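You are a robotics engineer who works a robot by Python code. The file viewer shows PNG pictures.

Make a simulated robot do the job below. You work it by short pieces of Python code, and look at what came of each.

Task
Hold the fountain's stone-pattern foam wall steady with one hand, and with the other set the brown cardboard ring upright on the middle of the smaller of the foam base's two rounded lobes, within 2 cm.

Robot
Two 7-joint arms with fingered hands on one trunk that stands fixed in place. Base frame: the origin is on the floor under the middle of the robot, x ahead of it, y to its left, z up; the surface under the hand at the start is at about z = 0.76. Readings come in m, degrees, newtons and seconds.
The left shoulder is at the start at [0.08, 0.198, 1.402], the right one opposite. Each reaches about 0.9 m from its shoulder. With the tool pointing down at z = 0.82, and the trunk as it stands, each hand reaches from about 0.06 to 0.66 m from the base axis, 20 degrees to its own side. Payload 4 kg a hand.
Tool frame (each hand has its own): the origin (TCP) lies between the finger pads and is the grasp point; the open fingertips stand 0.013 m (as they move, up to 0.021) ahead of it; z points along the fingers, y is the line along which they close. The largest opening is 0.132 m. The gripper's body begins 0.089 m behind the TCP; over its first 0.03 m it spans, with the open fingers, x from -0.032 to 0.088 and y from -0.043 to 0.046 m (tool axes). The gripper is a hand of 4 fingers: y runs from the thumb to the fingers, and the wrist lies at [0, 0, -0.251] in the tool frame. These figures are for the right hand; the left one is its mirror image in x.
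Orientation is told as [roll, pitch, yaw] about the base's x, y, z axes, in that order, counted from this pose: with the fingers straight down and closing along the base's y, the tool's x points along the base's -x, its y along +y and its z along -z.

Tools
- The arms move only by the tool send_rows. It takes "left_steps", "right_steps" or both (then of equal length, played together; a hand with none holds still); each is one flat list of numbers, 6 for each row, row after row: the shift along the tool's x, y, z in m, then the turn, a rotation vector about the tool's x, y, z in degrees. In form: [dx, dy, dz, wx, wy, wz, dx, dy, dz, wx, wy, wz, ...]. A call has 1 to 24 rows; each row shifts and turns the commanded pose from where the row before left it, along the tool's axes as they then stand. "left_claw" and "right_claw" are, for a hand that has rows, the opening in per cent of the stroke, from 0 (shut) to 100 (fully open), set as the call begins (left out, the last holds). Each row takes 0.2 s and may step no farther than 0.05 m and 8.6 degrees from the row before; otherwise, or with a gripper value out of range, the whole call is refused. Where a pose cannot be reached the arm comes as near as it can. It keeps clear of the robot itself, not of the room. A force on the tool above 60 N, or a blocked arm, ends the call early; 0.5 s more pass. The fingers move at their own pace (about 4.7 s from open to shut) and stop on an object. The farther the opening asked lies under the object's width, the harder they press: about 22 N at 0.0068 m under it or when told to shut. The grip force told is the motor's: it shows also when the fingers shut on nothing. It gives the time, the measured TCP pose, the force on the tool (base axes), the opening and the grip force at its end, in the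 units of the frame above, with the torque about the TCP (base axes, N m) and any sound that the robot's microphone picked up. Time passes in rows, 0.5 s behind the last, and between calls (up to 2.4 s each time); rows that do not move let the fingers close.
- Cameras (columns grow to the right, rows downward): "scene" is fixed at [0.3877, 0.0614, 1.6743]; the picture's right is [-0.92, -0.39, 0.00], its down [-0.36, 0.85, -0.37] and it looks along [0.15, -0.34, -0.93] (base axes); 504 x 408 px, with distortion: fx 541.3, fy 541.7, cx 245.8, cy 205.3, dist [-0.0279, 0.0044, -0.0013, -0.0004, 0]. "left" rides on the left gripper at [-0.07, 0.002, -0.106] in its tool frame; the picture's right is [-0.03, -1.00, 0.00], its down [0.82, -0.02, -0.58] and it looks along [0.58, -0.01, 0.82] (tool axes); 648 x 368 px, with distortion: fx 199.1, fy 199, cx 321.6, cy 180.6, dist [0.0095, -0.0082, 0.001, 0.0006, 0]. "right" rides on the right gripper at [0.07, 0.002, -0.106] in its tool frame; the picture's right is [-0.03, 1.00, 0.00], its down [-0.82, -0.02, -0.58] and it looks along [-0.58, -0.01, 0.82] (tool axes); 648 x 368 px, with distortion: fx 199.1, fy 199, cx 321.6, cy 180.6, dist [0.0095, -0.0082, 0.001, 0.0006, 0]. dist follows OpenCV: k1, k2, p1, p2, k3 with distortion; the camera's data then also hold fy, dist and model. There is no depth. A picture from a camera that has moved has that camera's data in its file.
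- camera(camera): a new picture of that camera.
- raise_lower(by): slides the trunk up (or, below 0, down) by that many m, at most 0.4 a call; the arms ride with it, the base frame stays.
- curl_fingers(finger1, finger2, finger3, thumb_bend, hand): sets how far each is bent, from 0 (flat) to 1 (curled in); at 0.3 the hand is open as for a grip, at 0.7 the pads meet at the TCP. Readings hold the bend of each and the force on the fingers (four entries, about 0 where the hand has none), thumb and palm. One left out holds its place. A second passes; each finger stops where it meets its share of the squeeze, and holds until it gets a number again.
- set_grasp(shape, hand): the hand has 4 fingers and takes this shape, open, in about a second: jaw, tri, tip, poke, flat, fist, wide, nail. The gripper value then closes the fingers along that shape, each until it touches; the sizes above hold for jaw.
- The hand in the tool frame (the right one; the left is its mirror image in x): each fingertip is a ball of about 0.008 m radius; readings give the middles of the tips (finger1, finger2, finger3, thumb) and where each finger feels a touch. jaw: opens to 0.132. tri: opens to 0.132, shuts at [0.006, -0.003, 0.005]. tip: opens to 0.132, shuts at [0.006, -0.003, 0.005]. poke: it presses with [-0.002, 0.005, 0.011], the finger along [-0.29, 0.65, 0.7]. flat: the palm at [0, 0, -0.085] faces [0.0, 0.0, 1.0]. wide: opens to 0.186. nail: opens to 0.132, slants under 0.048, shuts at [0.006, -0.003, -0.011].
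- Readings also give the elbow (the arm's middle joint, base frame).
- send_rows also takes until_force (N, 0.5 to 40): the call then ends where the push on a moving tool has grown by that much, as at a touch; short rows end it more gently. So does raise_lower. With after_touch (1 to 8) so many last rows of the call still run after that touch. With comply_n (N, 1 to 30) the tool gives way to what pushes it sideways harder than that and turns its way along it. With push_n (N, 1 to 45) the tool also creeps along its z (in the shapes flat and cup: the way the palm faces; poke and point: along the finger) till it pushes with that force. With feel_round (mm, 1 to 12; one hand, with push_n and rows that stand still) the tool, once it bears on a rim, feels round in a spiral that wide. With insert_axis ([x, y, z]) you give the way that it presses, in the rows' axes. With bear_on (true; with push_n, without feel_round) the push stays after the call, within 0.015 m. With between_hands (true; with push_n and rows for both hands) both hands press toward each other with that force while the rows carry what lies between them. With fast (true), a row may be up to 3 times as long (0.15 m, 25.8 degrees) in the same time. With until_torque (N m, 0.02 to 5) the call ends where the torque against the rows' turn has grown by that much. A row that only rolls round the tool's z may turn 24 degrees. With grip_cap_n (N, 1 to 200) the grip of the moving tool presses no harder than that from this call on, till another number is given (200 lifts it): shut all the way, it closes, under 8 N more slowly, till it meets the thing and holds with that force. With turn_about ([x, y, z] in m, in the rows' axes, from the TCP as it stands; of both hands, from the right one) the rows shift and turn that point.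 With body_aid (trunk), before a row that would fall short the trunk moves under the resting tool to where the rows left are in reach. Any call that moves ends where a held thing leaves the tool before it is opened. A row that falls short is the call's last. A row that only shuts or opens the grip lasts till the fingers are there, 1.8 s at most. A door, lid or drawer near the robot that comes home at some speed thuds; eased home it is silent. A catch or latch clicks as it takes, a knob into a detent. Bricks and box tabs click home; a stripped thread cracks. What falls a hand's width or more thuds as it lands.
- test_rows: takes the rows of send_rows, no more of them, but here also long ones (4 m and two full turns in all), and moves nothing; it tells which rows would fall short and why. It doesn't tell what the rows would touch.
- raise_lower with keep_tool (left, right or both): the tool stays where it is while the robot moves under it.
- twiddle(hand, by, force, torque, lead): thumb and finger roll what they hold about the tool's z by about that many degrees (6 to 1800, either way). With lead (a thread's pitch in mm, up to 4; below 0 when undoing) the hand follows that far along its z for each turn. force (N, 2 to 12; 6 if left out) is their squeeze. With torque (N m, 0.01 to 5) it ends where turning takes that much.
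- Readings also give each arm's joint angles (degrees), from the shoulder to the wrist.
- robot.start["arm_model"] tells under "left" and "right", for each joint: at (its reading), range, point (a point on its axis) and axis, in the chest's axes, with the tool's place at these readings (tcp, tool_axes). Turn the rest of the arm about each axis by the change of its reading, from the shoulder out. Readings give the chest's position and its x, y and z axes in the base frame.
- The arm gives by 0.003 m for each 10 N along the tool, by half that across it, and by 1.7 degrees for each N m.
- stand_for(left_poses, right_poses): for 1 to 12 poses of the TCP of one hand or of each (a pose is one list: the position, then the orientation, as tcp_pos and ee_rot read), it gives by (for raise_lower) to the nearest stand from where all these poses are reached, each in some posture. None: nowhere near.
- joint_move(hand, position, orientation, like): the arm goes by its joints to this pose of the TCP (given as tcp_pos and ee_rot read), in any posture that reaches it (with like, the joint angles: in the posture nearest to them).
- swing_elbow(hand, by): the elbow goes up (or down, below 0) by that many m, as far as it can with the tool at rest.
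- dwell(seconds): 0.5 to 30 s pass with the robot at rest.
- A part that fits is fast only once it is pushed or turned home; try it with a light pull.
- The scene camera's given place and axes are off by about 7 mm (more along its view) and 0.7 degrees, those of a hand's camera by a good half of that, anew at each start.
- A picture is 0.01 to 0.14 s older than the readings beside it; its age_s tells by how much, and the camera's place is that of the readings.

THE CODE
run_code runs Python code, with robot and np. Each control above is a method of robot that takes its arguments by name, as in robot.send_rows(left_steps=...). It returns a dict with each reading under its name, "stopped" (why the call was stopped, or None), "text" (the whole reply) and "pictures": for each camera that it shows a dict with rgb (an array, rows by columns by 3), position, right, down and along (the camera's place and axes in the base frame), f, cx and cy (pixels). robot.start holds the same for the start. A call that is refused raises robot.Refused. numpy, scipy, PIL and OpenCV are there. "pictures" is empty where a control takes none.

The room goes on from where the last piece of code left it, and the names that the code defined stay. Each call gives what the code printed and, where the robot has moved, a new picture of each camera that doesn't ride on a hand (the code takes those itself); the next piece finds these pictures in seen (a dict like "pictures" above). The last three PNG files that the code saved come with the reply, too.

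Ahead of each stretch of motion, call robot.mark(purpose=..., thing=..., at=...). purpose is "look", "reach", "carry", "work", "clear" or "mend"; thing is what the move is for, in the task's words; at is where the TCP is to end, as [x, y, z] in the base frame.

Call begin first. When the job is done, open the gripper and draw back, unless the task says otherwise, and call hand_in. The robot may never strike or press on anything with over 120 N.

Request:
begin()

```text
The code runs in /workdir/runs/start0.
time_s: 0.0
left_tcp_pos: [0.3137, 0.0512, 1.0259]
left_ee_rot: [0.0, 0.0, 0.0]
left_ft_force: [0.3, 0.0, 0.5]
left_torque: [-0.01, 0.0, 0.01]
left_grip_width: 0.1318
left_grasp_force: 0.1
left_shape: jaw
left_bend: [0.3, 0.3, 0.3, 0.3]
left_finger forces: [0.0, 0.1, 0.0, 0.0, 0.0, 0.1]
left_fingertips: [[-0.0182, 0.0737, 0.0048], [0.0175, 0.0739, 0.0051], [0.0177, -0.074, 0.0049], [-0.0182, -0.0747, 0.0046]]
left_joint angles: [-32.0, -52.3, 83.6, 85.1, 111.2, 158.1, -126.8]
left_elbow: [0.0667, 0.2034, 1.1752]
right_tcp_pos: [0.3464, -0.3, 0.9908]
right_ee_rot: [0.0, -0.1, 0.0]
right_ft_force: [1.0, 0.4, 0.4]
right_torque: [0.01, 0.01, 0.0]
right_grip_width: 0.1317
right_grasp_force: 0.1
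right_shape: jaw
right_bend: [0.3, 0.3, 0.3, 0.3]
right_finger forces: [0.1, 0.0, 0.1, 0.0, 0.0, 0.0]
right_fingertips: [[0.0187, 0.0749, 0.0048], [-0.0179, 0.0742, 0.0049], [-0.0186, -0.0747, 0.0055], [0.0177, -0.0749, 0.0043]]
right_joint angles: [21.1, -40.8, 66.6, 90.6, 111.3, 158.0, 0.2]
right_elbow: [0.0761, -0.1964, 1.1416]
trunk travel left (down, up): [-0.812, 0.028]
chest position: [0.0011, -0.0006, 1.4025]
chest axes: [[1.0, 0.0, -0.0008], [0.0, 1.0, 0.0003], [0.0008, -0.0003, 1.0]]
at 0 s; pictures: scene
```

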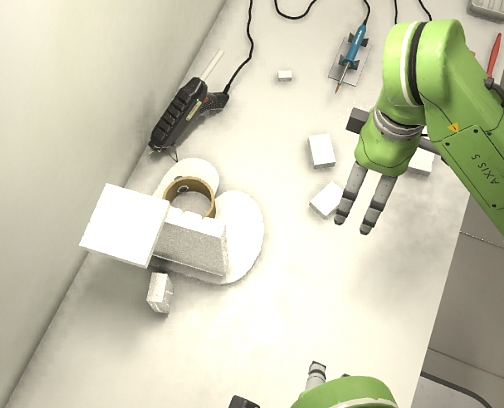

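```python
from PIL import Image
import cv2
print(robot.start.keys())
P={}
for c in ['scene','left','right']:
    r=robot.camera(camera=c)
    p=r['pictures'][c]; P[c]=p
    print(c,{k:v for k,v in p.items() if k!='rgb'})
im=Image.fromarray(P['scene']['rgb'])
im.crop((60,130,300,330)).resize((1200,1000),Image.BICUBIC).save('s.png')
Image.fromarray(P['left']['rgb']).resize((1296,736),Image.BICUBIC).save('l.png')
Image.fromarray(P['right']['rgb']).resize((1296,736),Image.BICUBIC).save('r.png')
print(robot.start['arm_model'])
```

```text
dict_keys(['stopped', 'text', 'time_s', 'left_tcp_pos', 'left_ee_rot', 'left_ft_force', 'left_torque', 'left_grip_width', 'left_grasp_force', 'left_shape', 'left_bend', 'left_finger forces', 'left_fingertips', 'left_joint angles', 'left_elbow', 'right_tcp_pos', 'right_ee_rot', 'right_ft_force', 'right_torque', 'right_grip_width', 'right_grasp_force', 'right_shape', 'right_bend', 'right_finger forces', 'right_fingertips', 'right_joint angles', 'right_elbow', 'trunk travel left (down, up)', 'chest position', 'chest axes', 'pictures', 'arm_model'])
scene {'position': array([0.3877, 0.0614, 1.6743]), 'right': array([-0.9212, -0.3891,  0.    ]), 'down': array([-0.3611,  0.8548, -0.3728]), 'along': array([ 0.1451, -0.3434, -0.9279]), 'f': 541.3, 'cx': 245.8, 'cy': 205.3, 'fy': 541.7, 'dist': array([-0.0279,  0.0044, -0.0013, -0.0004,  0.    ]), 'model': 'radial', 'age_s': 0.059}
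left {'position': array([0.3826, 0.0547, 1.1334]), 'right': array([ 2.430e-02, -9.997e-01, -8.000e-04]), 'down': array([-0.815 , -0.0202,  0.5791]), 'along': array([-0.5789, -0.0134, -0.8153]), 'f': 199.1, 'cx': 321.6, 'cy': 180.6, 'fy': 199.0, 'dist': array([ 0.0095, -0.0082,  0.001 ,  0.0006,  0.    ]), 'model': 'radial', 'age_s': 0.018}
right {'position': array([ 0.2757, -0.2994,  1.0965]), 'right': array([ 0.0244,  0.9997, -0.    ]), 'down': array([ 0.8159, -0.0199,  0.5779]), 'along': array([ 0.5777, -0.0141, -0.8162]), 'f': 199.1, 'cx': 321.6, 'cy': 180.6, 'fy': 199.0, 'dist': array([ 0.0095, -0.0082,  0.001 ,  0.0006,  0.    ]), 'model': 'radial', 'age_s': 0.031}
{'left': {'at': [-31.98, -52.28, 83.62, 85.12, 111.19, 158.05, -126.82], 'range': [[-107.0, 107.0], [-66.0, 124.0], [-26.0, 95.0], [2.0, 147.0], [-164.0, 164.0], [-164.0, 164.0], [-172.0, 172.0]], 'point': [[0.0788, 0.198, 0.1002], [0.0789, 0.198, 0.0001], [-0.0337, 0.2683, -0.1027], [0.0666, 0.2057, -0.2273], [0.1544, 0.1509, -0.216], [0.3118, 0.0526, -0.1234], [0.3119, 0.0525, -0.1934]], 'axis': [[-0.0008, 0.0003, 1.0], [-0.5297, -0.8482, -0.0001], [-0.5297, -0.8482, -0.0001], [-0.5297, -0.8482, -0.0001], [-0.759, 0.474, -0.4462], [-0.5195, 0.6934, 0.4994], [-0.0009, 0.0005, 1.0]], 'slides': [False, False, False, False, False, False, False], 'tcp': [0.3121, 0.0525, -0.3748], 'tool_axes': [[-1.0, -0.0001, -0.0009], [-0.0001, 1.0, -0.0005], [0.0009, -0.0005, -1.0]]}, 'right': {'at': [21.06, -40.77, 66.63, 90.59, 111.26, 157.99, 0.21], 'range': [[-107.0, 107.0], [-66.0, 124.0], [-26.0, 95.0], [2.0, 147.0], [-164.0, 164.0], [-164.0, 164.0], [-172.0, 172.0]], 'point': [[0.0788, -0.197, 0.1003], [0.0789, -0.1971, 0.0003], [-0.0233, -0.1577, -0.127], [0.0754, -0.1957, -0.2623], [0.1719, -0.2329, -0.251], [0.3452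, -0.2996, -0.1584], [0.3453, -0.2996, -0.2284]], 'axis': [[0.0008, -0.0003, -1.0], [-0.3593, -0.9332, 0.0], [-0.3593, -0.9332, 0.0], [-0.3593, -0.9332, 0.0], [0.8352, -0.3216, 0.4462], [0.8666, 0.0028, -0.4991], [0.0013, -0.0003, -1.0]], 'slides': [False, False, False, False, False, False, False], 'tcp': [0.3455, -0.2997, -0.4098], 'tool_axes': [[-1.0, 0.0002, -0.0013], [0.0002, 1.0, -0.0003], [0.0013, -0.0003, -1.0]]}}
at 0 s; pictures: s.png, l.png, r.png
```

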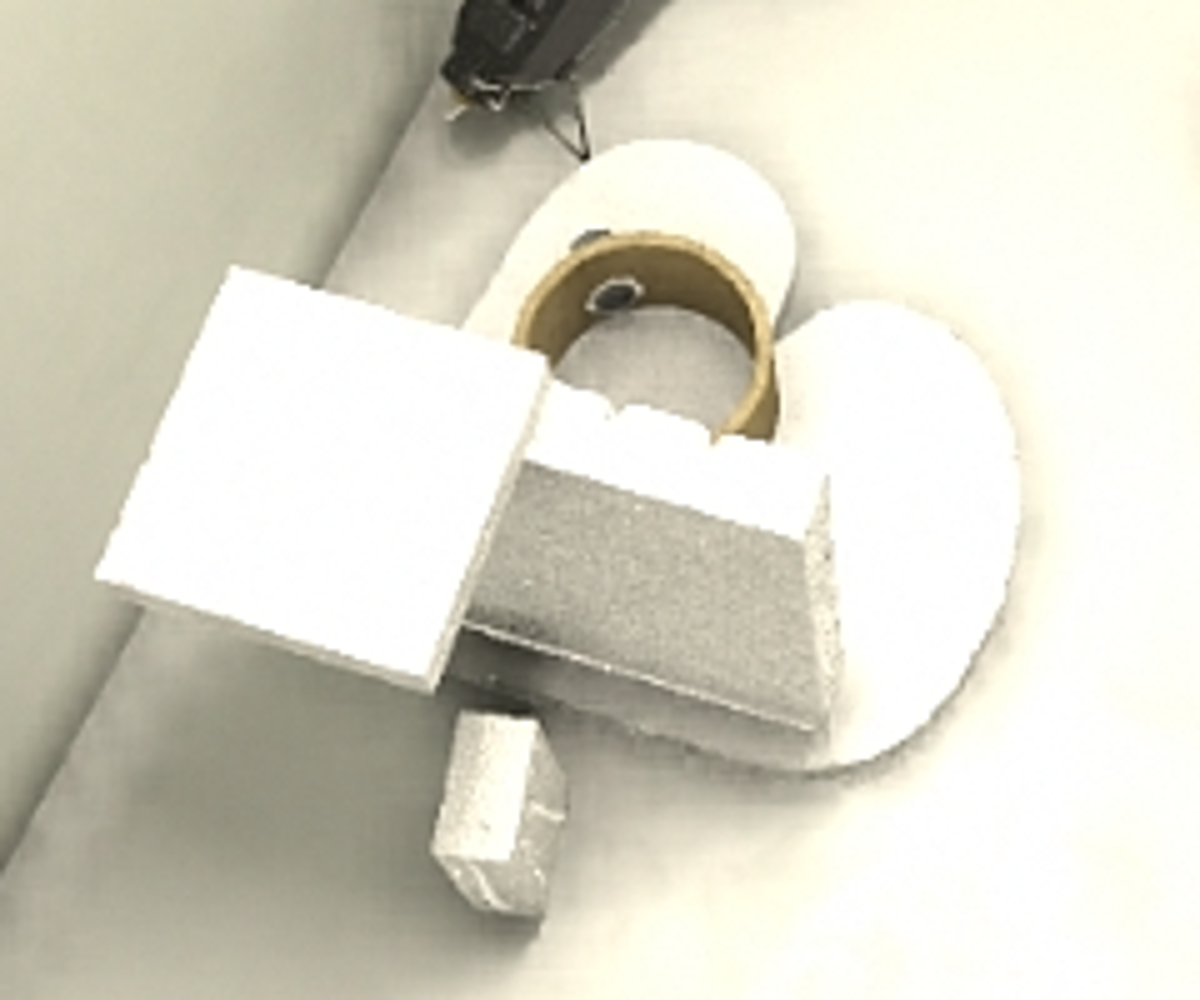

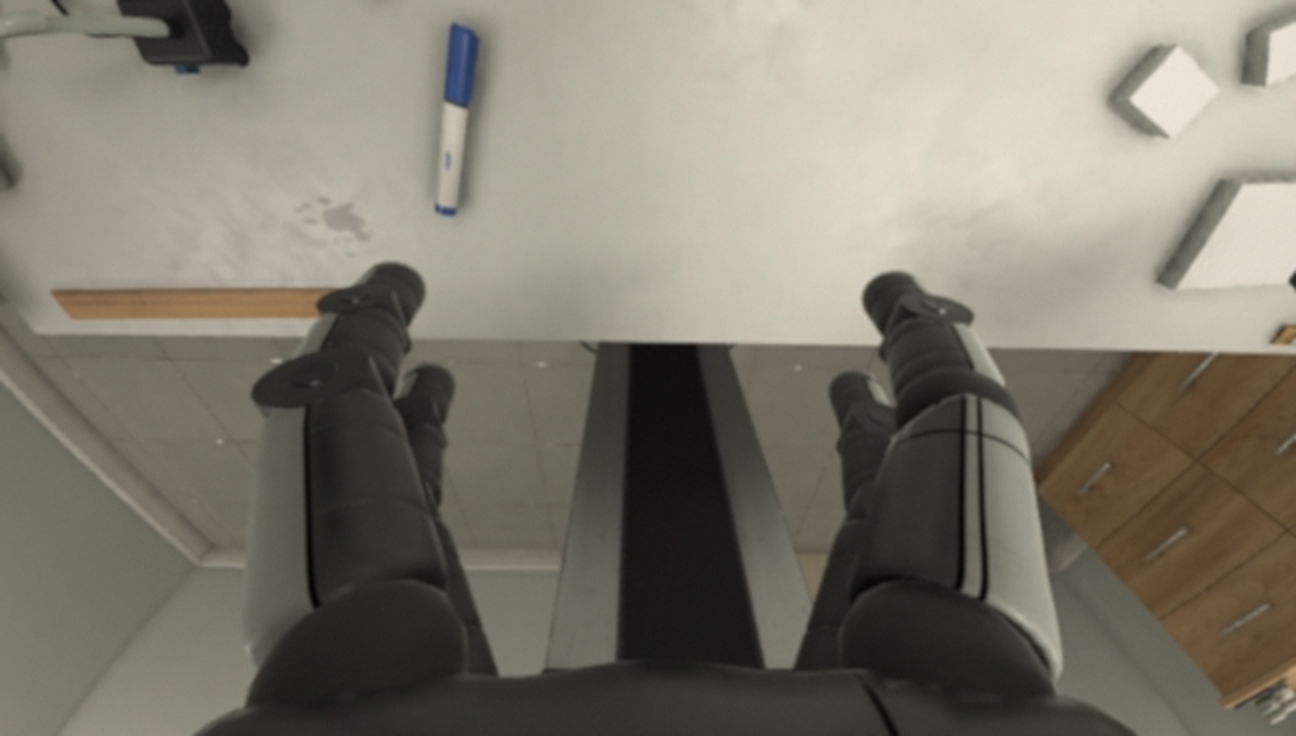

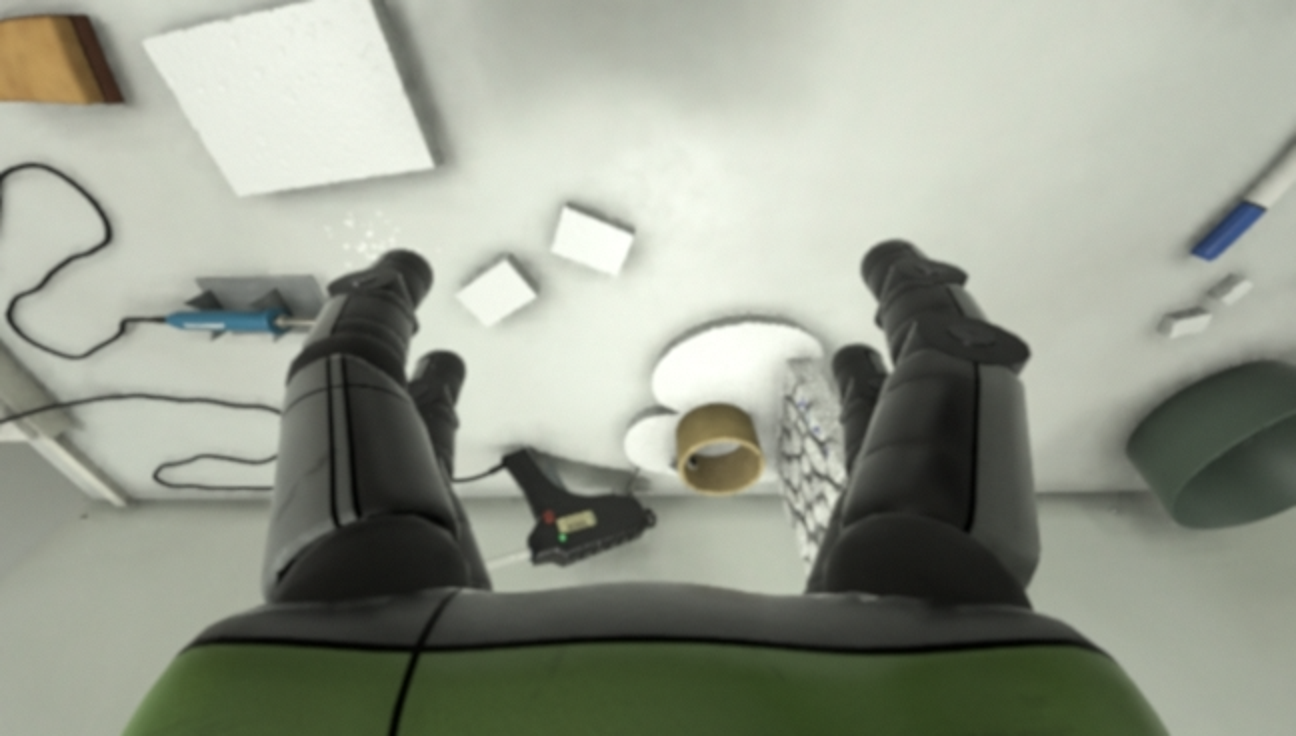

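```python
def Kof(p): return np.array([[p['f'],0,p['cx']],[0,p['fy'],p['cy']],[0,0,1]])
def Rc(p):
    R=np.array([p['right'],p['down'],p['along']]).T
    U,S,Vt=np.linalg.svd(R); return U@Vt
def ray(p,u,v):
    n=cv2.undistortPoints(np.array([[[u,v]]],float),Kof(p),np.array(p['dist'],float))[0,0]
    d=Rc(p)@np.array([n[0],n[1],1]); return np.array(p['position']),d/np.linalg.norm(d)
def onz(p,u,v,z):
    o,d=ray(p,u,v); return o+d*(z-o[2])/d[2]
def proj(p,X):
    X=np.atleast_2d(np.array(X,float)); Xc=(X-np.array(p['position']))@Rc(p)
    uv,_=cv2.projectPoints(Xc,np.zeros(3),np.zeros(3),Kof(p),np.array(p['dist'],float)); return uv[:,0]
def tri(*obs):
    A=np.zeros((3,3));b=np.zeros(3);L=[]
    for p,u,v in obs:
        o,d=ray(p,u,v);M=np.eye(3)-np.outer(d,d);A+=M;b+=M@o;L.append((o,M))
    X=np.linalg.solve(A,b); return X,[round(float(np.linalg.norm(M@(X-o))),4) for o,M in L]
from PIL import ImageDraw
def crop(p,box,s,name,gamma=1,grid=10,pts=None,rgb=None):
    a=(p['rgb'] if rgb is None else rgb).astype(float)/255
    a=(a**gamma*255).astype(np.uint8)
    im=Image.fromarray(a).crop(box).resize(((box[2]-box[0])*s,(box[3]-box[1])*s),Image.BICUBIC)
    d=ImageDraw.Draw(im)
    if grid:
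        for u in range((box[0]//grid+1)*grid,box[2],grid):
            x=(u-box[0]+.5)*s; d.line([(x,0),(x,8)],fill=(255,0,0)); d.text((x-8,9),str(u),fill=(255,0,0))
            for v in range((box[1]//grid+1)*grid,box[3],grid):
                y=(v-box[1]+.5)*s; d.ellipse([x-1,y-1,x+1,y+1],fill=(255,0,0))
        for v in range((box[1]//grid+1)*grid,box[3],grid):
            y=(v-box[1]+.5)*s; d.line([(0,y),(8,y)],fill=(255,0,0)); d.text((9,y-5),str(v),fill=(255,0,0))
    if pts is not None:
        for u,v in pts:
            x=(u-box[0]+.5)*s;y=(v-box[1]+.5)*s; d.ellipse([x-2,y-2,x+2,y+2],fill=(0,80,255))
    im.save(name)
def avgpic(c,n=8):
    ps=[robot.camera(camera=c)['pictures'][c] for _ in range(n)]
    p=dict(ps[0]); p['rgb']=np.mean([q['rgb'].astype(float) for q in ps],0).round().astype(np.uint8); return p
S0=avgpic('scene');R0=avgpic('right');L0=avgpic('left',2)
crop(S0,(70,140,280,325),6,'s.png',gamma=3)
crop(R0,(295,145,445,300),8,'r.png',gamma=1.5)
crop(S0,(0,0,504,408),2,'s2.png',gamma=2,grid=50)
print(robot.camera(camera='scene')['text'])
```

```text
taken
at 0 s; pictures: s.png, r.png, s2.png
```

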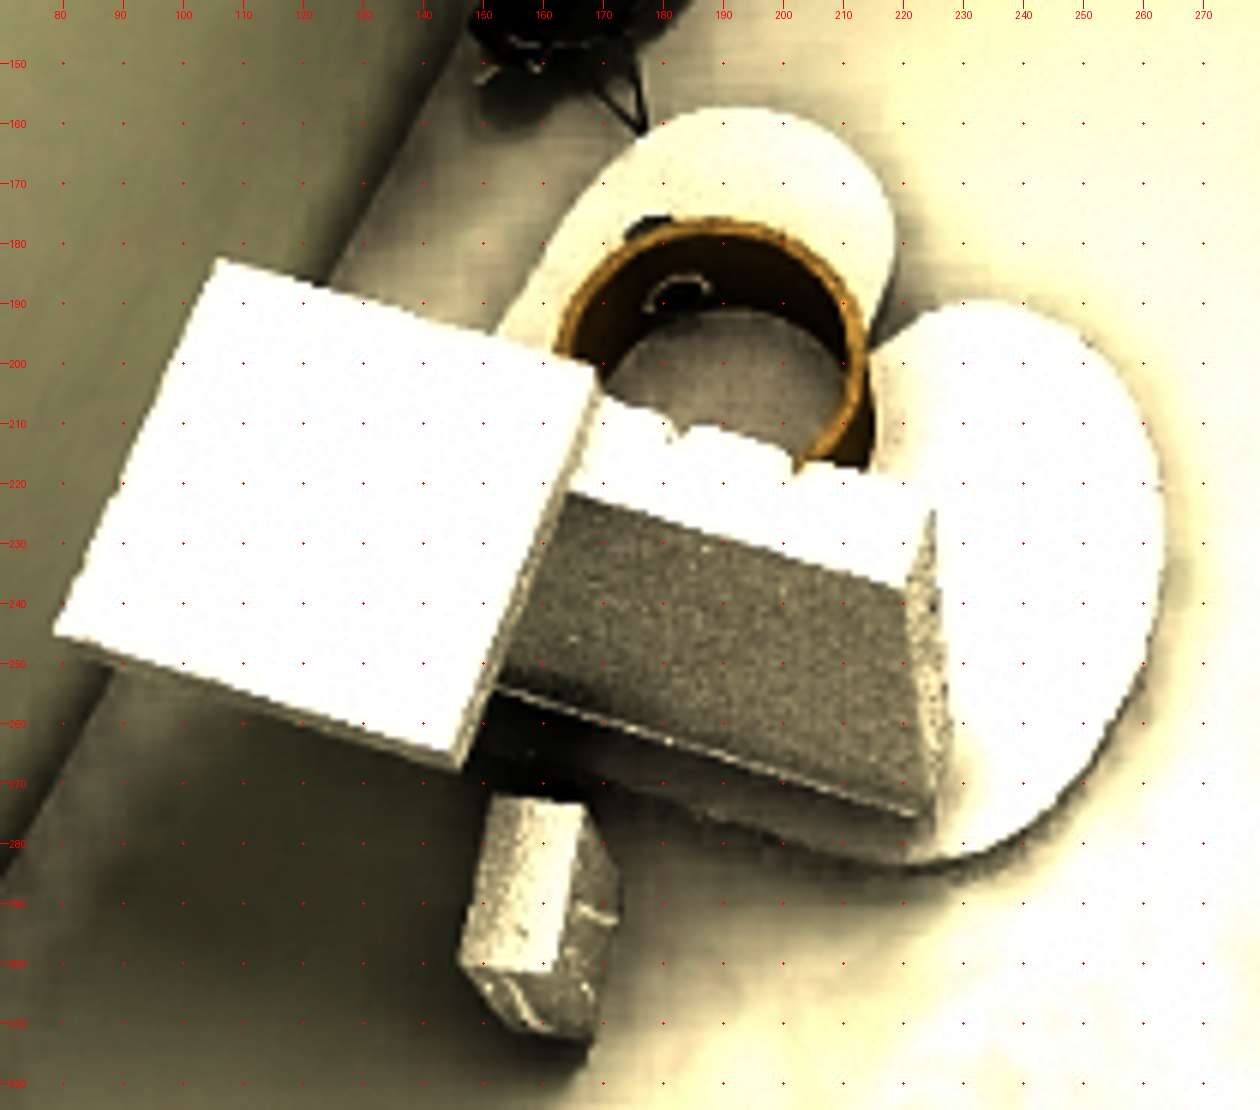

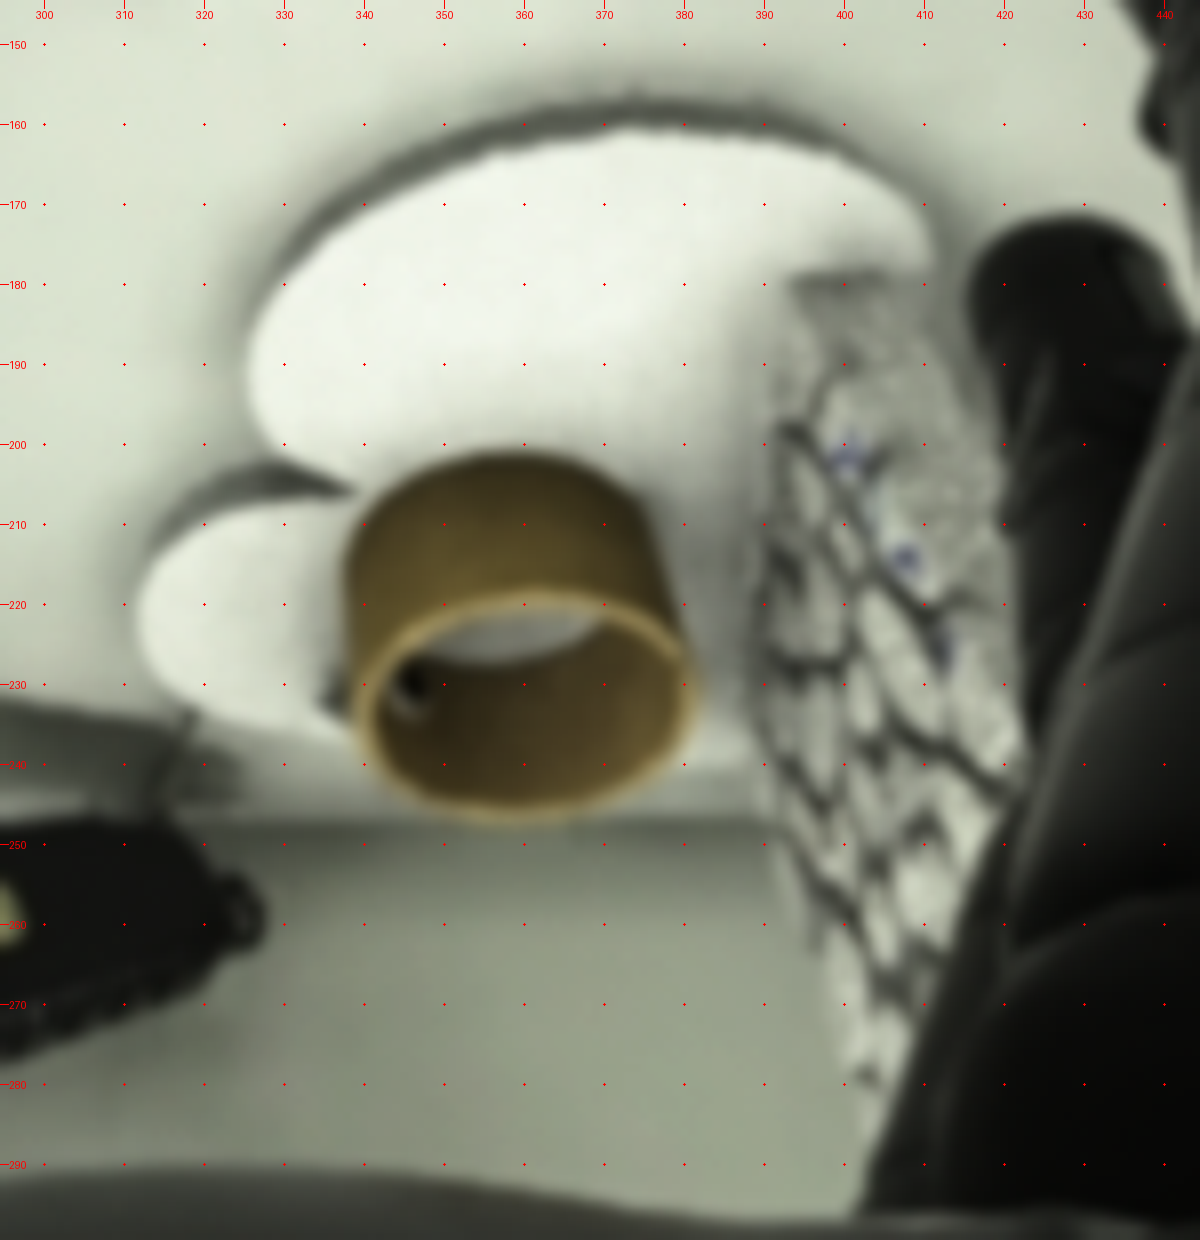

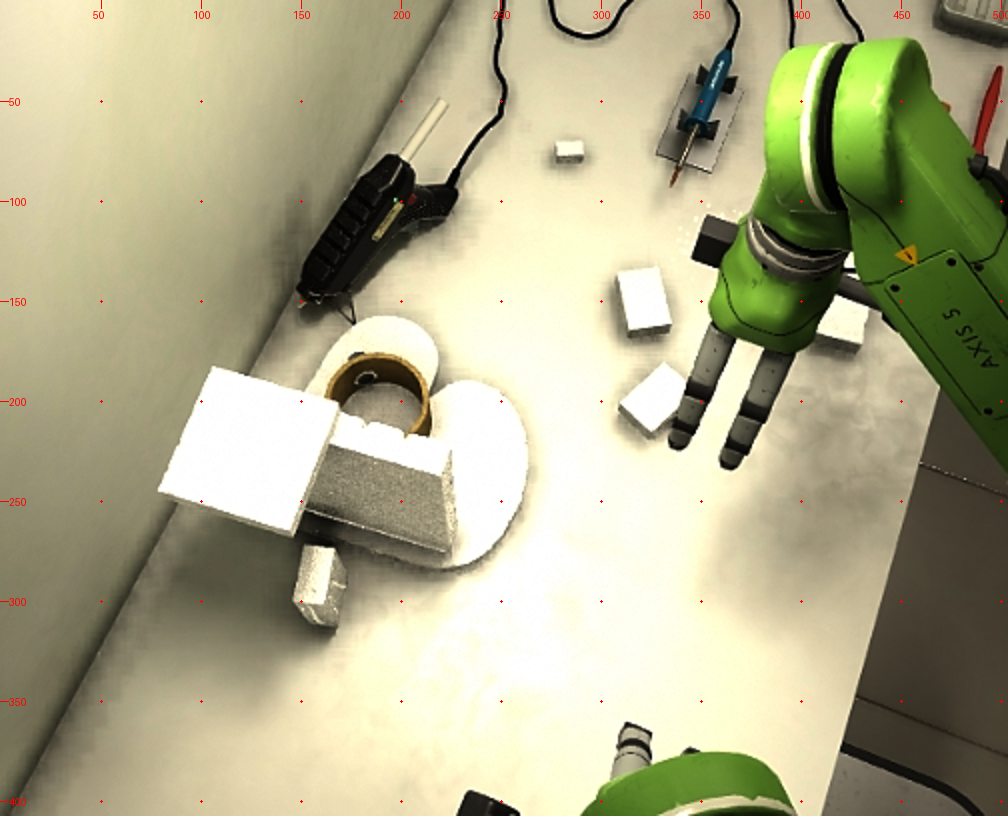

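```python
from scipy.optimize import least_squares
np.set_printoptions(precision=4,suppress=True,linewidth=150)
rs=[(163.5,197),(167,188),(175,180.5),(188,177),(200,180),(209,189),(212.5,199),(210.5,209),(204,216)]
rr=[(340,234),(345,225),(352,221),(362,219),(372,221),(380.5,230),(378,238.5),(370,244),(358,246.5),(347,244),(341,238.5)]
def res(x):
    out=[]
    for p,pts in((S0,rs),(R0,rr)):
        for u,v in pts: out.append(np.linalg.norm(onz(p,u,v,x[2])[:2]-x[:2])-x[3])
    return out
s=least_squares(res,[.6,-.22,.82,.04]);print('ring',s.x,np.std(s.fun))
print('notch',tri((S0,214.5,198.5),(R0,339,205.5)))
print('wall back foot near',tri((S0,224,276),(R0,405,178.5)))
print('wall back top near',tri((S0,220.5,237.5),(R0,424,222)))
print('wall front top near',tri((S0,226,221),(R0,412,222)))
print('wall front top near',tri((S0,226,221),(R0,421,243)))
# blocks
print('blk',tri((S0,332.5,181),(R0,276,124)),tri((S0,308.5,200.5),(R0,308.5,137.5)),tri((S0,324.5,216),(R0,316.5,117)))
print('glue tip',tri((S0,177,161.5),(R0,319,233)))
for z in (0.77,0.78):
  print(z)
  for u,v in [(152,195),(160,182),(167,171),(177,162),(185,158),(193,157),(203,159),(212,165),(217.5,174),(218.5,182),(216.5,190),(214.5,198),(222,192),(234,189),(248,194),(259,207),(263.5,228),(260,250),(248,271),(235,280),(220,282),(190,275),(160,268)]:
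    print('  S',u,v,onz(S0,u,v,z))
  for u,v in [(337,206.5),(326,207.5),(318,210.5),(313,216),(312,223),(315,229),(322,234),(335,237),(331,201),(325.5,191),(330,179),(342,169),(357,163),(375,160.5),(398,163),(410,173)]:
    print('  R',u,v,onz(R0,u,v,z))
```

```text
ring [ 0.6185 -0.2257  0.8128  0.0435] 0.0010869208405990204
notch (array([ 0.589 , -0.2677,  0.7556]), [0.001, 0.001])
wall back foot near (array([ 0.5113, -0.138 ,  0.7654]), [0.0026, 0.0026])
wall back top near (array([ 0.5162, -0.1566,  0.8877]), [0.0125, 0.0125])
wall front top near (array([ 0.5155, -0.1795,  0.8922]), [0.0168, 0.0168])
wall front top near (array([ 0.5154, -0.1742,  0.924 ]), [0.0097, 0.0097])
blk (array([ 0.3995, -0.3872,  0.7469]), [0.0037, 0.0037]) (array([ 0.4262, -0.3305,  0.7503]), [0.0046, 0.0046]) (array([ 0.3883, -0.3136,  0.7512]), [0.0043, 0.0043])
glue tip (array([ 0.6891, -0.3148,  0.7485]), [0.0018, 0.0018])
0.77
  S 152 195 [ 0.6938 -0.2255  0.77  ]
  S 160 182 [ 0.6918 -0.2544  0.77  ]
  S 167 171 [ 0.6898 -0.2795  0.77  ]
  S 177 162 [ 0.6808 -0.3034  0.77  ]
  S 185 158 [ 0.6706 -0.3167  0.77  ]
  S 193 157 [ 0.6577 -0.3244  0.77  ]
  S 203 159 [ 0.6388 -0.3278  0.77  ]
  S 212 165 [ 0.6182 -0.323   0.77  ]
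  S 217.5 174 [ 0.6013 -0.3102  0.77  ]
  S 218.5 182 [ 0.593  -0.2961  0.77  ]
  S 216.5 190 [ 0.5899 -0.2801  0.77  ]
  S 214.5 198 [ 0.5868 -0.2643  0.77  ]
  S 222 192 [ 0.5791 -0.2804  0.77  ]
  S 234 189 [ 0.5613 -0.2944  0.77  ]
  S 248 194 [ 0.534  -0.2952  0.77  ]
  S 259 207 [ 0.5059 -0.2795  0.77  ]
  S 263.5 228 [ 0.4834 -0.2456  0.77  ]
  S 260 250 [ 0.4736 -0.2056  0.77  ]
  S 248 271 [ 0.4783 -0.1628  0.77  ]
  S 235 280 [ 0.4926 -0.1396  0.77  ]
  S 220 282 [ 0.5148 -0.1264  0.77  ]
  S 190 275 [ 0.5671 -0.1176  0.77  ]
  S 160 268 [ 0.6199 -0.1086  0.77  ]
  R 337 206.5 [ 0.5778 -0.2727  0.77  ]
  R 326 207.5 [ 0.5802 -0.2971  0.77  ]
  R 318 210.5 [ 0.5889 -0.3151  0.77  ]
  R 313 216 [ 0.606  -0.3272  0.77  ]
  R 312 223 [ 0.6291 -0.3307  0.77  ]
  R 315 229 [ 0.6502 -0.3246  0.77  ]
  R 322 234 [ 0.6689 -0.308   0.77  ]
  R 335 237 [ 0.681  -0.2757  0.77  ]
  R 331 201 [ 0.5614 -0.286   0.77  ]
  R 325.5 191 [ 0.5336 -0.2976  0.77  ]
  R 330 179 [ 0.5033 -0.2882  0.77  ]
  R 342 169 [ 0.4803 -0.265   0.77  ]
  R 357 163 [ 0.4677 -0.2372  0.77  ]
  R 375 160.5 [ 0.4631 -0.2039  0.77  ]
  R 398 163 [ 0.4695 -0.1599  0.77  ]
  R 410 173 [ 0.4927 -0.1321  0.77  ]
0.78
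  S 152 195 [ 0.6904 -0.2223  0.78  ]
  S 160 182 [ 0.6885 -0.2509  0.78  ]
  S 167 171 [ 0.6864 -0.2757  0.78  ]
  S 177 162 [ 0.6775 -0.2993  0.78  ]
  S 185 158 [ 0.6675 -0.3125  0.78  ]
  S 193 157 [ 0.6547 -0.3201  0.78  ]
  S 203 159 [ 0.636  -0.3235  0.78  ]
  S 212 165 [ 0.6157 -0.3188  0.78  ]
  S 217.5 174 [ 0.5989 -0.3061  0.78  ]
  S 218.5 182 [ 0.5908 -0.2922  0.78  ]
  S 216.5 190 [ 0.5877 -0.2764  0.78  ]
  S 214.5 198 [ 0.5846 -0.2607  0.78  ]
  S 222 192 [ 0.577  -0.2766  0.78  ]
  S 234 189 [ 0.5594 -0.2904  0.78  ]
  S 248 194 [ 0.5324 -0.2912  0.78  ]
  S 259 207 [ 0.5046 -0.2757  0.78  ]
  S 263.5 228 [ 0.4823 -0.2422  0.78  ]
  S 260 250 [ 0.4727 -0.2026  0.78  ]
  S 248 271 [ 0.4773 -0.1603  0.78  ]
  S 235 280 [ 0.4915 -0.1373  0.78  ]
  S 220 282 [ 0.5134 -0.1243  0.78  ]
  S 190 275 [ 0.5651 -0.1156  0.78  ]
  S 160 268 [ 0.6174 -0.1067  0.78  ]
  R 337 206.5 [ 0.5686 -0.2735  0.78  ]
  R 326 207.5 [ 0.5709 -0.2971  0.78  ]
  R 318 210.5 [ 0.5794 -0.3147  0.78  ]
  R 313 216 [ 0.5959 -0.3264  0.78  ]
  R 312 223 [ 0.6182 -0.3298  0.78  ]
  R 315 229 [ 0.6387 -0.3238  0.78  ]
  R 322 234 [ 0.6568 -0.3078  0.78  ]
  R 335 237 [ 0.6686 -0.2764  0.78  ]
  R 331 201 [ 0.5527 -0.2864  0.78  ]
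  R 325.5 191 [ 0.5257 -0.2976  0.78  ]
  R 330 179 [ 0.4963 -0.2885  0.78  ]
  R 342 169 [ 0.4741 -0.2661  0.78  ]
  R 357 163 [ 0.4618 -0.2391  0.78  ]
  R 375 160.5 [ 0.4573 -0.2068  0.78  ]
  R 398 163 [ 0.4636 -0.1642  0.78  ]
  R 410 173 [ 0.4861 -0.1372  0.78  ]
at 0 s; pictures: none, as the robot has not moved
```

```python
from scipy.spatial.transform import Rotation as Rot
R00=np.diag([-1.,1,-1])
def Rof(rpy): return Rot.from_euler('xyz',rpy,degrees=True).as_matrix()@R00
def rpyof(R): return Rot.from_matrix(R@R00.T).as_euler('xyz',degrees=True)
st=robot.start
def tips(st,h):
    R=Rof(st[h+'_ee_rot']); return np.array(st[h+'_tcp_pos'])+np.array(st[h+'_fingertips'])@R.T
pts=np.vstack([proj(S0,tips(st,'right')),proj(S0,tips(st,'left'))]);print(pts)
crop(S0,(300,150,400,250),8,'s.png',pts=pts)
crop(S0,(270,340,370,408),8,'s2.png',pts=pts)
crop(R0,(0,0,648,368),2,'r.png',pts=proj(R0,tips(st,'right')),grid=50)
for z in (0.76,0.765): print('foot',onz(S0,224,276,z),onz(S0,152,254,z),onz(S0,228,262,z))
for z in (0.86,0.88,0.9,0.92,0.94,0.96):
    print(z,onz(S0,220.5,237.5,z),onz(S0,164,221.5,z),onz(S0,225.5,222,z),onz(S0,170,205,z))
for z in (0.92,0.96,1.0,1.04):
    print(z,[onz(S0,u,v,z)[:2] for u,v in [(105.5,182.5),(168.5,200.5),(144.5,265),(78.5,244.5)]])
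print('room wall',[onz(S0,u,v,0.75) for u,v in [(147,146),(124,187),(88,252),(70,287)]],onz(R0,380,247,.75))
print('block',[onz(S0,u,v,0.75) for u,v in [(168,313),(155,311),(173,288)]])
```

```text
[[369.4883 230.0361]
 [343.9975 219.7053]
 [376.8304 131.122 ]
 [401.0108 139.2324]
 [270.577  501.105 ]
 [301.511  515.6703]
 [347.3304 382.6318]
 [318.396  369.6006]]
foot [ 0.5141 -0.1409  0.76  ] [ 0.6467 -0.1278  0.76  ] [ 0.5178 -0.1665  0.76  ]
foot [ 0.5134 -0.1398  0.765 ] [ 0.6453 -0.1267  0.765 ] [ 0.5171 -0.1653  0.765 ]
0.86 [ 0.5306 -0.1738  0.86  ] [ 0.6249 -0.1632  0.86  ] [ 0.5338 -0.2008  0.86  ] [ 0.6285 -0.1926  0.86  ]
0.88 [ 0.527 -0.168  0.88 ] [ 0.6191 -0.1576  0.88  ] [ 0.5302 -0.1943  0.88  ] [ 0.6226 -0.1863  0.88  ]
0.9 [ 0.5235 -0.1622  0.9   ] [ 0.6132 -0.1521  0.9   ] [ 0.5266 -0.1879  0.9   ] [ 0.6167 -0.1801  0.9   ]
0.92 [ 0.52   -0.1564  0.92  ] [ 0.6074 -0.1466  0.92  ] [ 0.523  -0.1815  0.92  ] [ 0.6107 -0.1739  0.92  ]
0.94 [ 0.5165 -0.1507  0.94  ] [ 0.6016 -0.1411  0.94  ] [ 0.5194 -0.175   0.94  ] [ 0.6048 -0.1676  0.94  ]
0.96 [ 0.513  -0.1449  0.96  ] [ 0.5958 -0.1356  0.96  ] [ 0.5158 -0.1686  0.96  ] [ 0.5989 -0.1614  0.96  ]
0.92 [array([ 0.7179, -0.1688]), array([ 0.616 , -0.1796]), array([ 0.604 , -0.0757]), array([ 0.707 , -0.0655])]
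0.96 [array([ 0.7004, -0.1566]), array([ 0.6039, -0.1668]), array([ 0.5925, -0.0684]), array([ 0.6901, -0.0588])]
1.0 [array([ 0.6829, -0.1444]), array([ 0.5918, -0.154 ]), array([ 0.581 , -0.0611]), array([ 0.6731, -0.0521])]
1.04 [array([ 0.6654, -0.1322]), array([ 0.5797, -0.1412]), array([ 0.5695, -0.0539]), array([ 0.6562, -0.0453])]
room wall [array([ 0.7554, -0.3199,  0.75  ]), array([ 0.756, -0.226,  0.75 ]), array([ 0.7564, -0.0885,  0.75  ]), array([ 0.7544, -0.0203,  0.75  ])] [ 0.7512 -0.1485  0.75  ]
block [array([ 0.5775, -0.0465,  0.75  ]), array([ 0.5994, -0.0409,  0.75  ]), array([ 0.5884, -0.089 ,  0.75  ])]
at 0 s; pictures: s.png, s2.png, r.png
```

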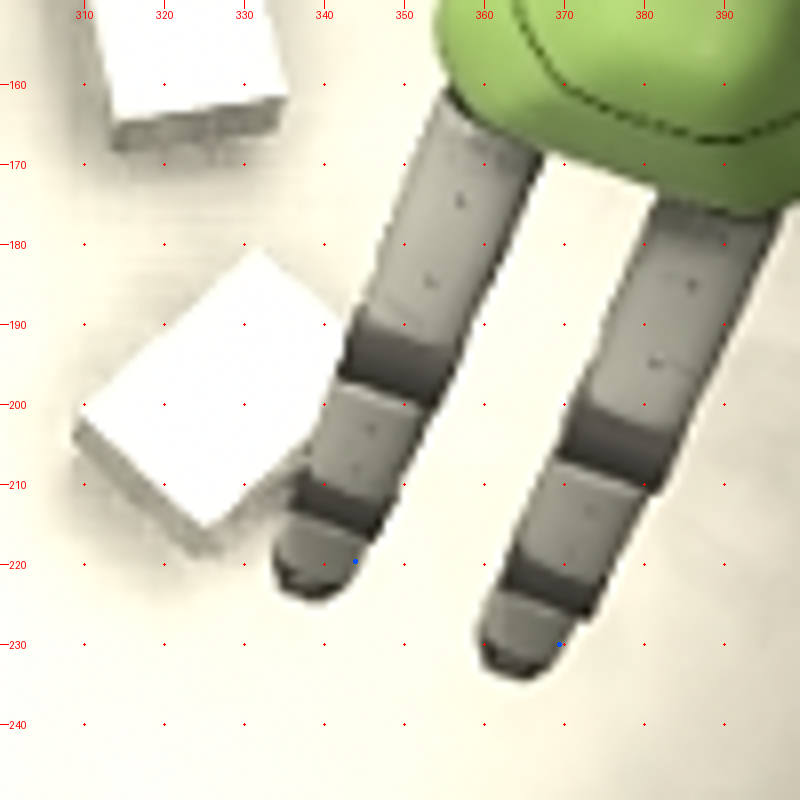

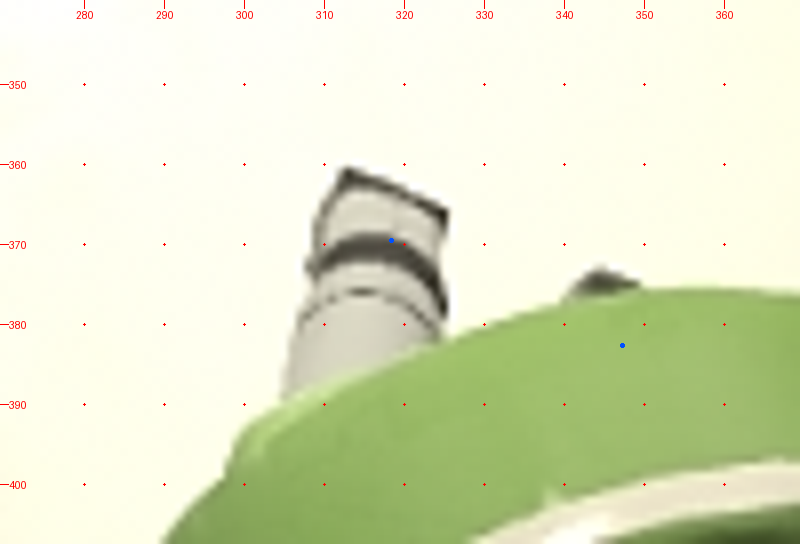

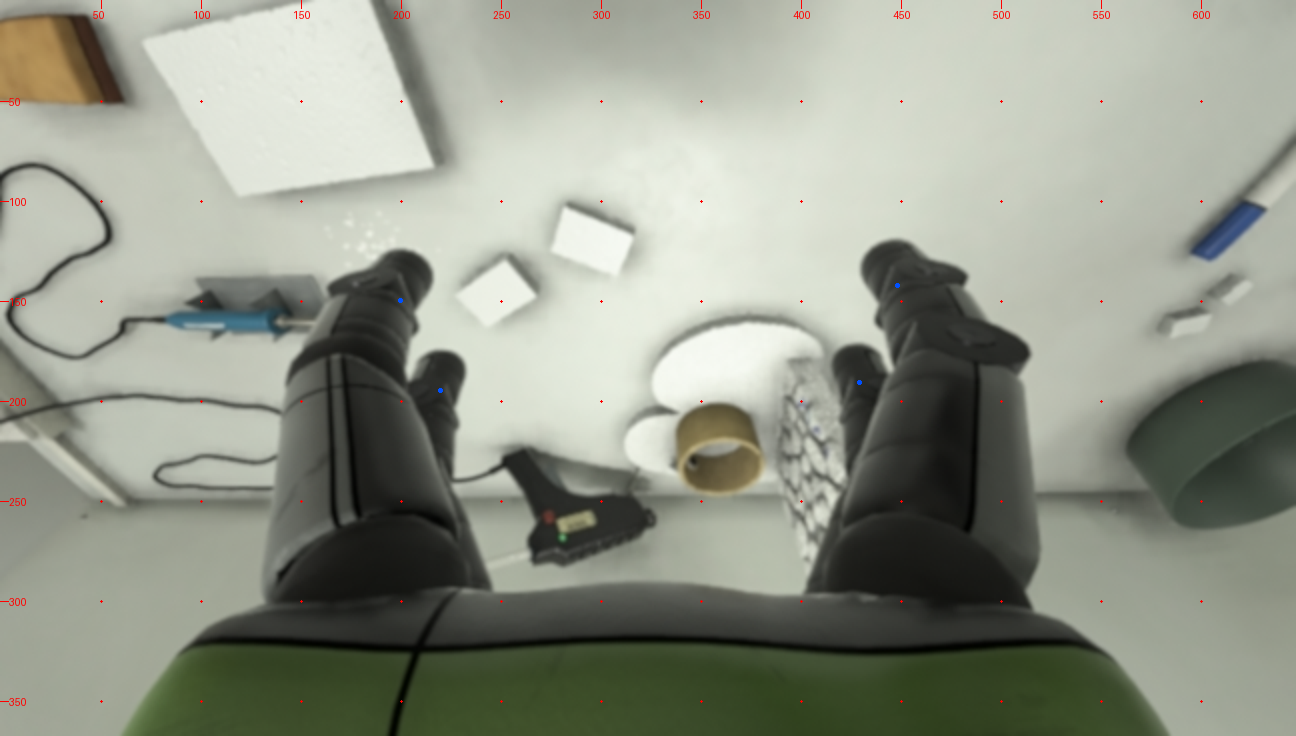

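```python
crop(S0,(320,0,504,240),5,'s.png',grid=20)
print('grommet in',tri((S0,182.5,189),(R0,346,230)),'out',tri((S0,177,177),(R0,336,232)))
for z in (0.76,1.1,1.15,1.2): print(onz(S0,355,120,z))
print(proj(S0,R0['position']),proj(S0,L0['position']),proj(S0,[0.3464,-0.3,1.2418]))
def Rright(tilt,az):
    t=np.radians(tilt)
    R=np.array([[0,np.cos(t),np.sin(t)],[1,0,0],[0,np.sin(t),-np.cos(t)]]).T
    return Rot.from_euler('z',az,degrees=True).as_matrix()@R
def Rleft(p,az): return Rof([0,-p,az])
print(Rleft(25,6))
for tilt,az in [(25,0),(30,0),(35,0),(30,-10),(35,-10)]:
    e=list(rpyof(Rright(tilt,az)))
    r=robot.stand_for(right_poses=[[0.619,-0.226,0.79]+e,[0.645,-0.28,0.785]+e,[0.64,-0.33,0.88]+e],left_poses=[[0.55,-0.15,0.925,0,-25,6]])
    print(tilt,az,np.round(e,1),r['text'])
```

```text
grommet in (array([ 0.6436, -0.2522,  0.7816]), [0.0016, 0.0016]) out (array([ 0.6672, -0.2748,  0.7673]), [0.0019, 0.0019])
[ 0.4044 -0.5243  0.76  ]
[ 0.3982 -0.3065  1.1   ]
[ 0.3973 -0.2745  1.15  ]
[ 0.3963 -0.2424  1.2   ]
[[449.7102 161.1509]] [[253.5881 416.8528]] [[431.1075  67.3435]]
[[-0.9013 -0.1045  0.4203]
 [-0.0947  0.9945  0.0442]
 [-0.4226  0.     -0.9063]]
25 0 [  0.  25. -90.] by: -0.3
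30 0 [  0.  30. -90.] by: None
35 0 [  0.  35. -90.] by: None
30 -10 [   0.   30. -100.] by: -0.3
35 -10 [   0.   35. -100.] by: -0.3
at 0 s; pictures: scene, s.png
```

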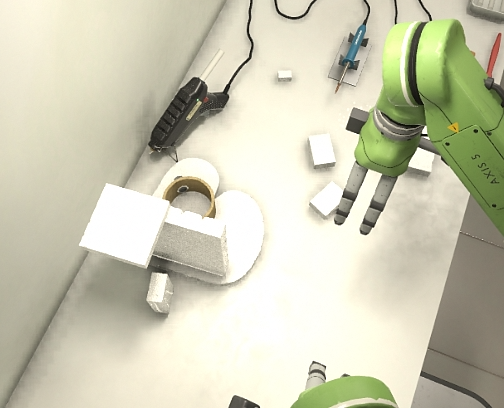

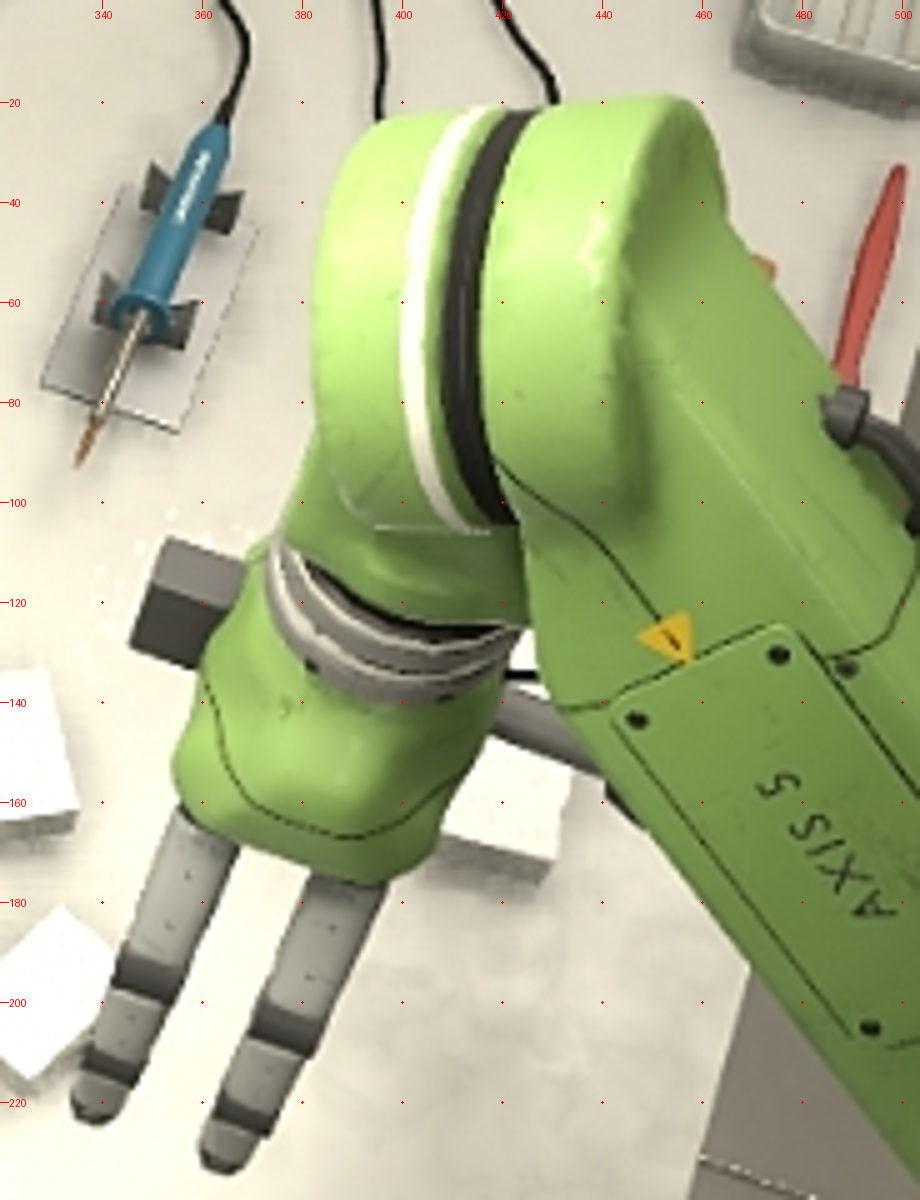

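```python
from scipy.spatial.transform import Slerp
def rows_from(poses,p0,R0_):
    out=[];p=np.array(p0,float);R=R0_
    for q,Q in poses:
        d=R.T@(np.array(q)-p); w=Rot.from_matrix(R.T@Q).as_rotvec(degrees=True)
        out+= [float(x) for x in d]+[float(x) for x in w]; p=np.array(q,float);R=Q
    return out
def line(p0,Ra,p1,Rb,n,ease=False):
    sl=Slerp([0,1],Rot.from_matrix([Ra,Rb]));o=[]
    for i in range(1,n+1):
        t=i/n
        if ease: t=0.4*t+0.6*(3*t*t-2*t**3)
        t=min(t,1)
        o.append((np.array(p0)*(1-t)+np.array(p1)*t,sl(t).as_matrix()))
    return o
cur={h:(np.array(st[h+'_tcp_pos']),Rof(st[h+'_ee_rot'])) for h in('left','right')}
for tilt,az in [(25,0),(30,0),(30,-5)]:
  for h in (0.15,0.2,0.25):
    Rr=Rright(tilt,az);Rl=Rleft(25,6);up=np.array([0,0,h])
    rp=[(np.array(p)+up,Rr) for p in ([0.60,-0.28,0.89],[0.619,-0.226,0.79],[0.645,-0.28,0.785],[0.63,-0.32,0.88])]
    lp=[(np.array(p)+up,Rl) for p in ([0.50,-0.155,1.02],[0.55,-0.15,0.925],[0.55,-0.15,0.925],[0.55,-0.15,0.925])]
    r=robot.test_rows(right_steps=rows_from(rp,*cur['right']),left_steps=rows_from(lp,*cur['left']))
    print(tilt,az,h,r['text'],'\n')
```

```text
25 0 0.15 right hand would fall short: row 3 (row 3: joint 5 at its end (1 is at the shoulder); short by 0.017 m and 0.0 degrees; another posture of the arm reaches the last pose; with body_aid the robot looks for a place from which the rows are in reach)
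left fingertips at the last pose, as now bent (base frame): [[0.56, -0.074, 1.079], [0.527, -0.077, 1.064], [0.543, -0.224, 1.064], [0.575, -0.221, 1.079]]
right fingertips at the last pose, as now bent (base frame): [[0.704, -0.302, 1.034], [0.704, -0.334, 1.019], [0.556, -0.334, 1.019], [0.556, -0.302, 1.034]] 

25 0 0.2 every row is in reach
left fingertips at the last pose, as now bent (base frame): [[0.56, -0.074, 1.129], [0.527, -0.077, 1.114], [0.543, -0.224, 1.114], [0.575, -0.221, 1.129]]
right fingertips at the last pose, as now bent (base frame): [[0.704, -0.302, 1.084], [0.704, -0.334, 1.069], [0.556, -0.334, 1.069], [0.556, -0.302, 1.084]] 

25 0 0.25 left hand would fall short: row 1 (row 1: joint 3, 6 at its end (1 is at the shoulder); short by 0.247 m and 17.0 degrees; another posture of the arm reaches the last pose; with body_aid the robot looks for a place from which the rows are in reach)
left fingertips at the last pose, as now bent (base frame): [[0.56, -0.074, 1.179], [0.527, -0.077, 1.164], [0.543, -0.224, 1.164], [0.575, -0.221, 1.179]]
right fingertips at the last pose, as now bent (base frame): [[0.704, -0.302, 1.134], [0.704, -0.334, 1.119], [0.556, -0.334, 1.119], [0.556, -0.302, 1.134]] 

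30 0 0.15 right hand would fall short: row 3, 4 (row 3: joint 5 at its end (1 is at the shoulder); short by 0.059 m and 0.0 degrees; another posture of the arm reaches the last pose; with body_aid the robot looks for a place from which the rows are in reach)
left fingertips at the last pose, as now bent (base frame): [[0.56, -0.074, 1.079], [0.527, -0.077, 1.064], [0.543, -0.224, 1.064], [0.575, -0.221, 1.079]]
right fingertips at the last pose, as now bent (base frame): [[0.704, -0.302, 1.035], [0.704, -0.333, 1.017], [0.556, -0.333, 1.018], [0.556, -0.302, 1.036]] 

30 0 0.2 every row is in reach
left fingertips at the last pose, as now bent (base frame): [[0.56, -0.074, 1.129], [0.527, -0.077, 1.114], [0.543, -0.224, 1.114], [0.575, -0.221, 1.129]]
right fingertips at the last pose, as now bent (base frame): [[0.704, -0.302, 1.085], [0.704, -0.333, 1.067], [0.556, -0.333, 1.068], [0.556, -0.302, 1.086]] 

30 0 0.25 left hand would fall short: row 1 (row 1: joint 3, 6 at its end (1 is at the shoulder); short by 0.247 m and 17.0 degrees; another posture of the arm reaches the last pose; with body_aid the robot looks for a place from which the rows are in reach)
left fingertips at the last pose, as now bent (base frame): [[0.56, -0.074, 1.179], [0.527, -0.077, 1.164], [0.543, -0.224, 1.164], [0.575, -0.221, 1.179]]
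right fingertips at the last pose, as now bent (base frame): [[0.704, -0.302, 1.135], [0.704, -0.333, 1.117], [0.556, -0.333, 1.118], [0.556, -0.302, 1.136]] 

30 -5 0.15 right hand would fall short: row 2, 3, 4 (row 2: joint 5 at its end (1 is at the shoulder); short by 0.01 m and 0.0 degrees; another posture of the arm reaches the last pose; with body_aid the robot looks for a place from which the rows are in reach)
left fingertips at the last pose, as now bent (base frame): [[0.56, -0.074, 1.079], [0.527, -0.077, 1.064], [0.543, -0.224, 1.064], [0.575, -0.221, 1.079]]
right fingertips at the last pose, as now bent (base frame): [[0.705, -0.308, 1.035], [0.702, -0.339, 1.017], [0.555, -0.327, 1.018], [0.558, -0.296, 1.036]] 

30 -5 0.2 every row is in reach
left fingertips at the last pose, as now bent (base frame): [[0.56, -0.074, 1.129], [0.527, -0.077, 1.114], [0.543, -0.224, 1.114], [0.575, -0.221, 1.129]]
right fingertips at the last pose, as now bent (base frame): [[0.705, -0.308, 1.085], [0.703, -0.339, 1.067], [0.555, -0.327, 1.068], [0.558, -0.296, 1.086]] 

30 -5 0.25 left hand would fall short: row 1 (row 1: joint 3, 6 at its end (1 is at the shoulder); short by 0.246 m and 17.0 degrees; another posture of the arm reaches the last pose; with body_aid the robot looks for a place from which the rows are in reach)
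left fingertips at the last pose, as now bent (base frame): [[0.56, -0.074, 1.179], [0.527, -0.077, 1.164], [0.543, -0.224, 1.164], [0.575, -0.221, 1.179]]
right fingertips at the last pose, as now bent (base frame): [[0.705, -0.308, 1.135], [0.703, -0.339, 1.117], [0.555, -0.327, 1.118], [0.558, -0.296, 1.136]]
at 0 s; pictures: scene
```

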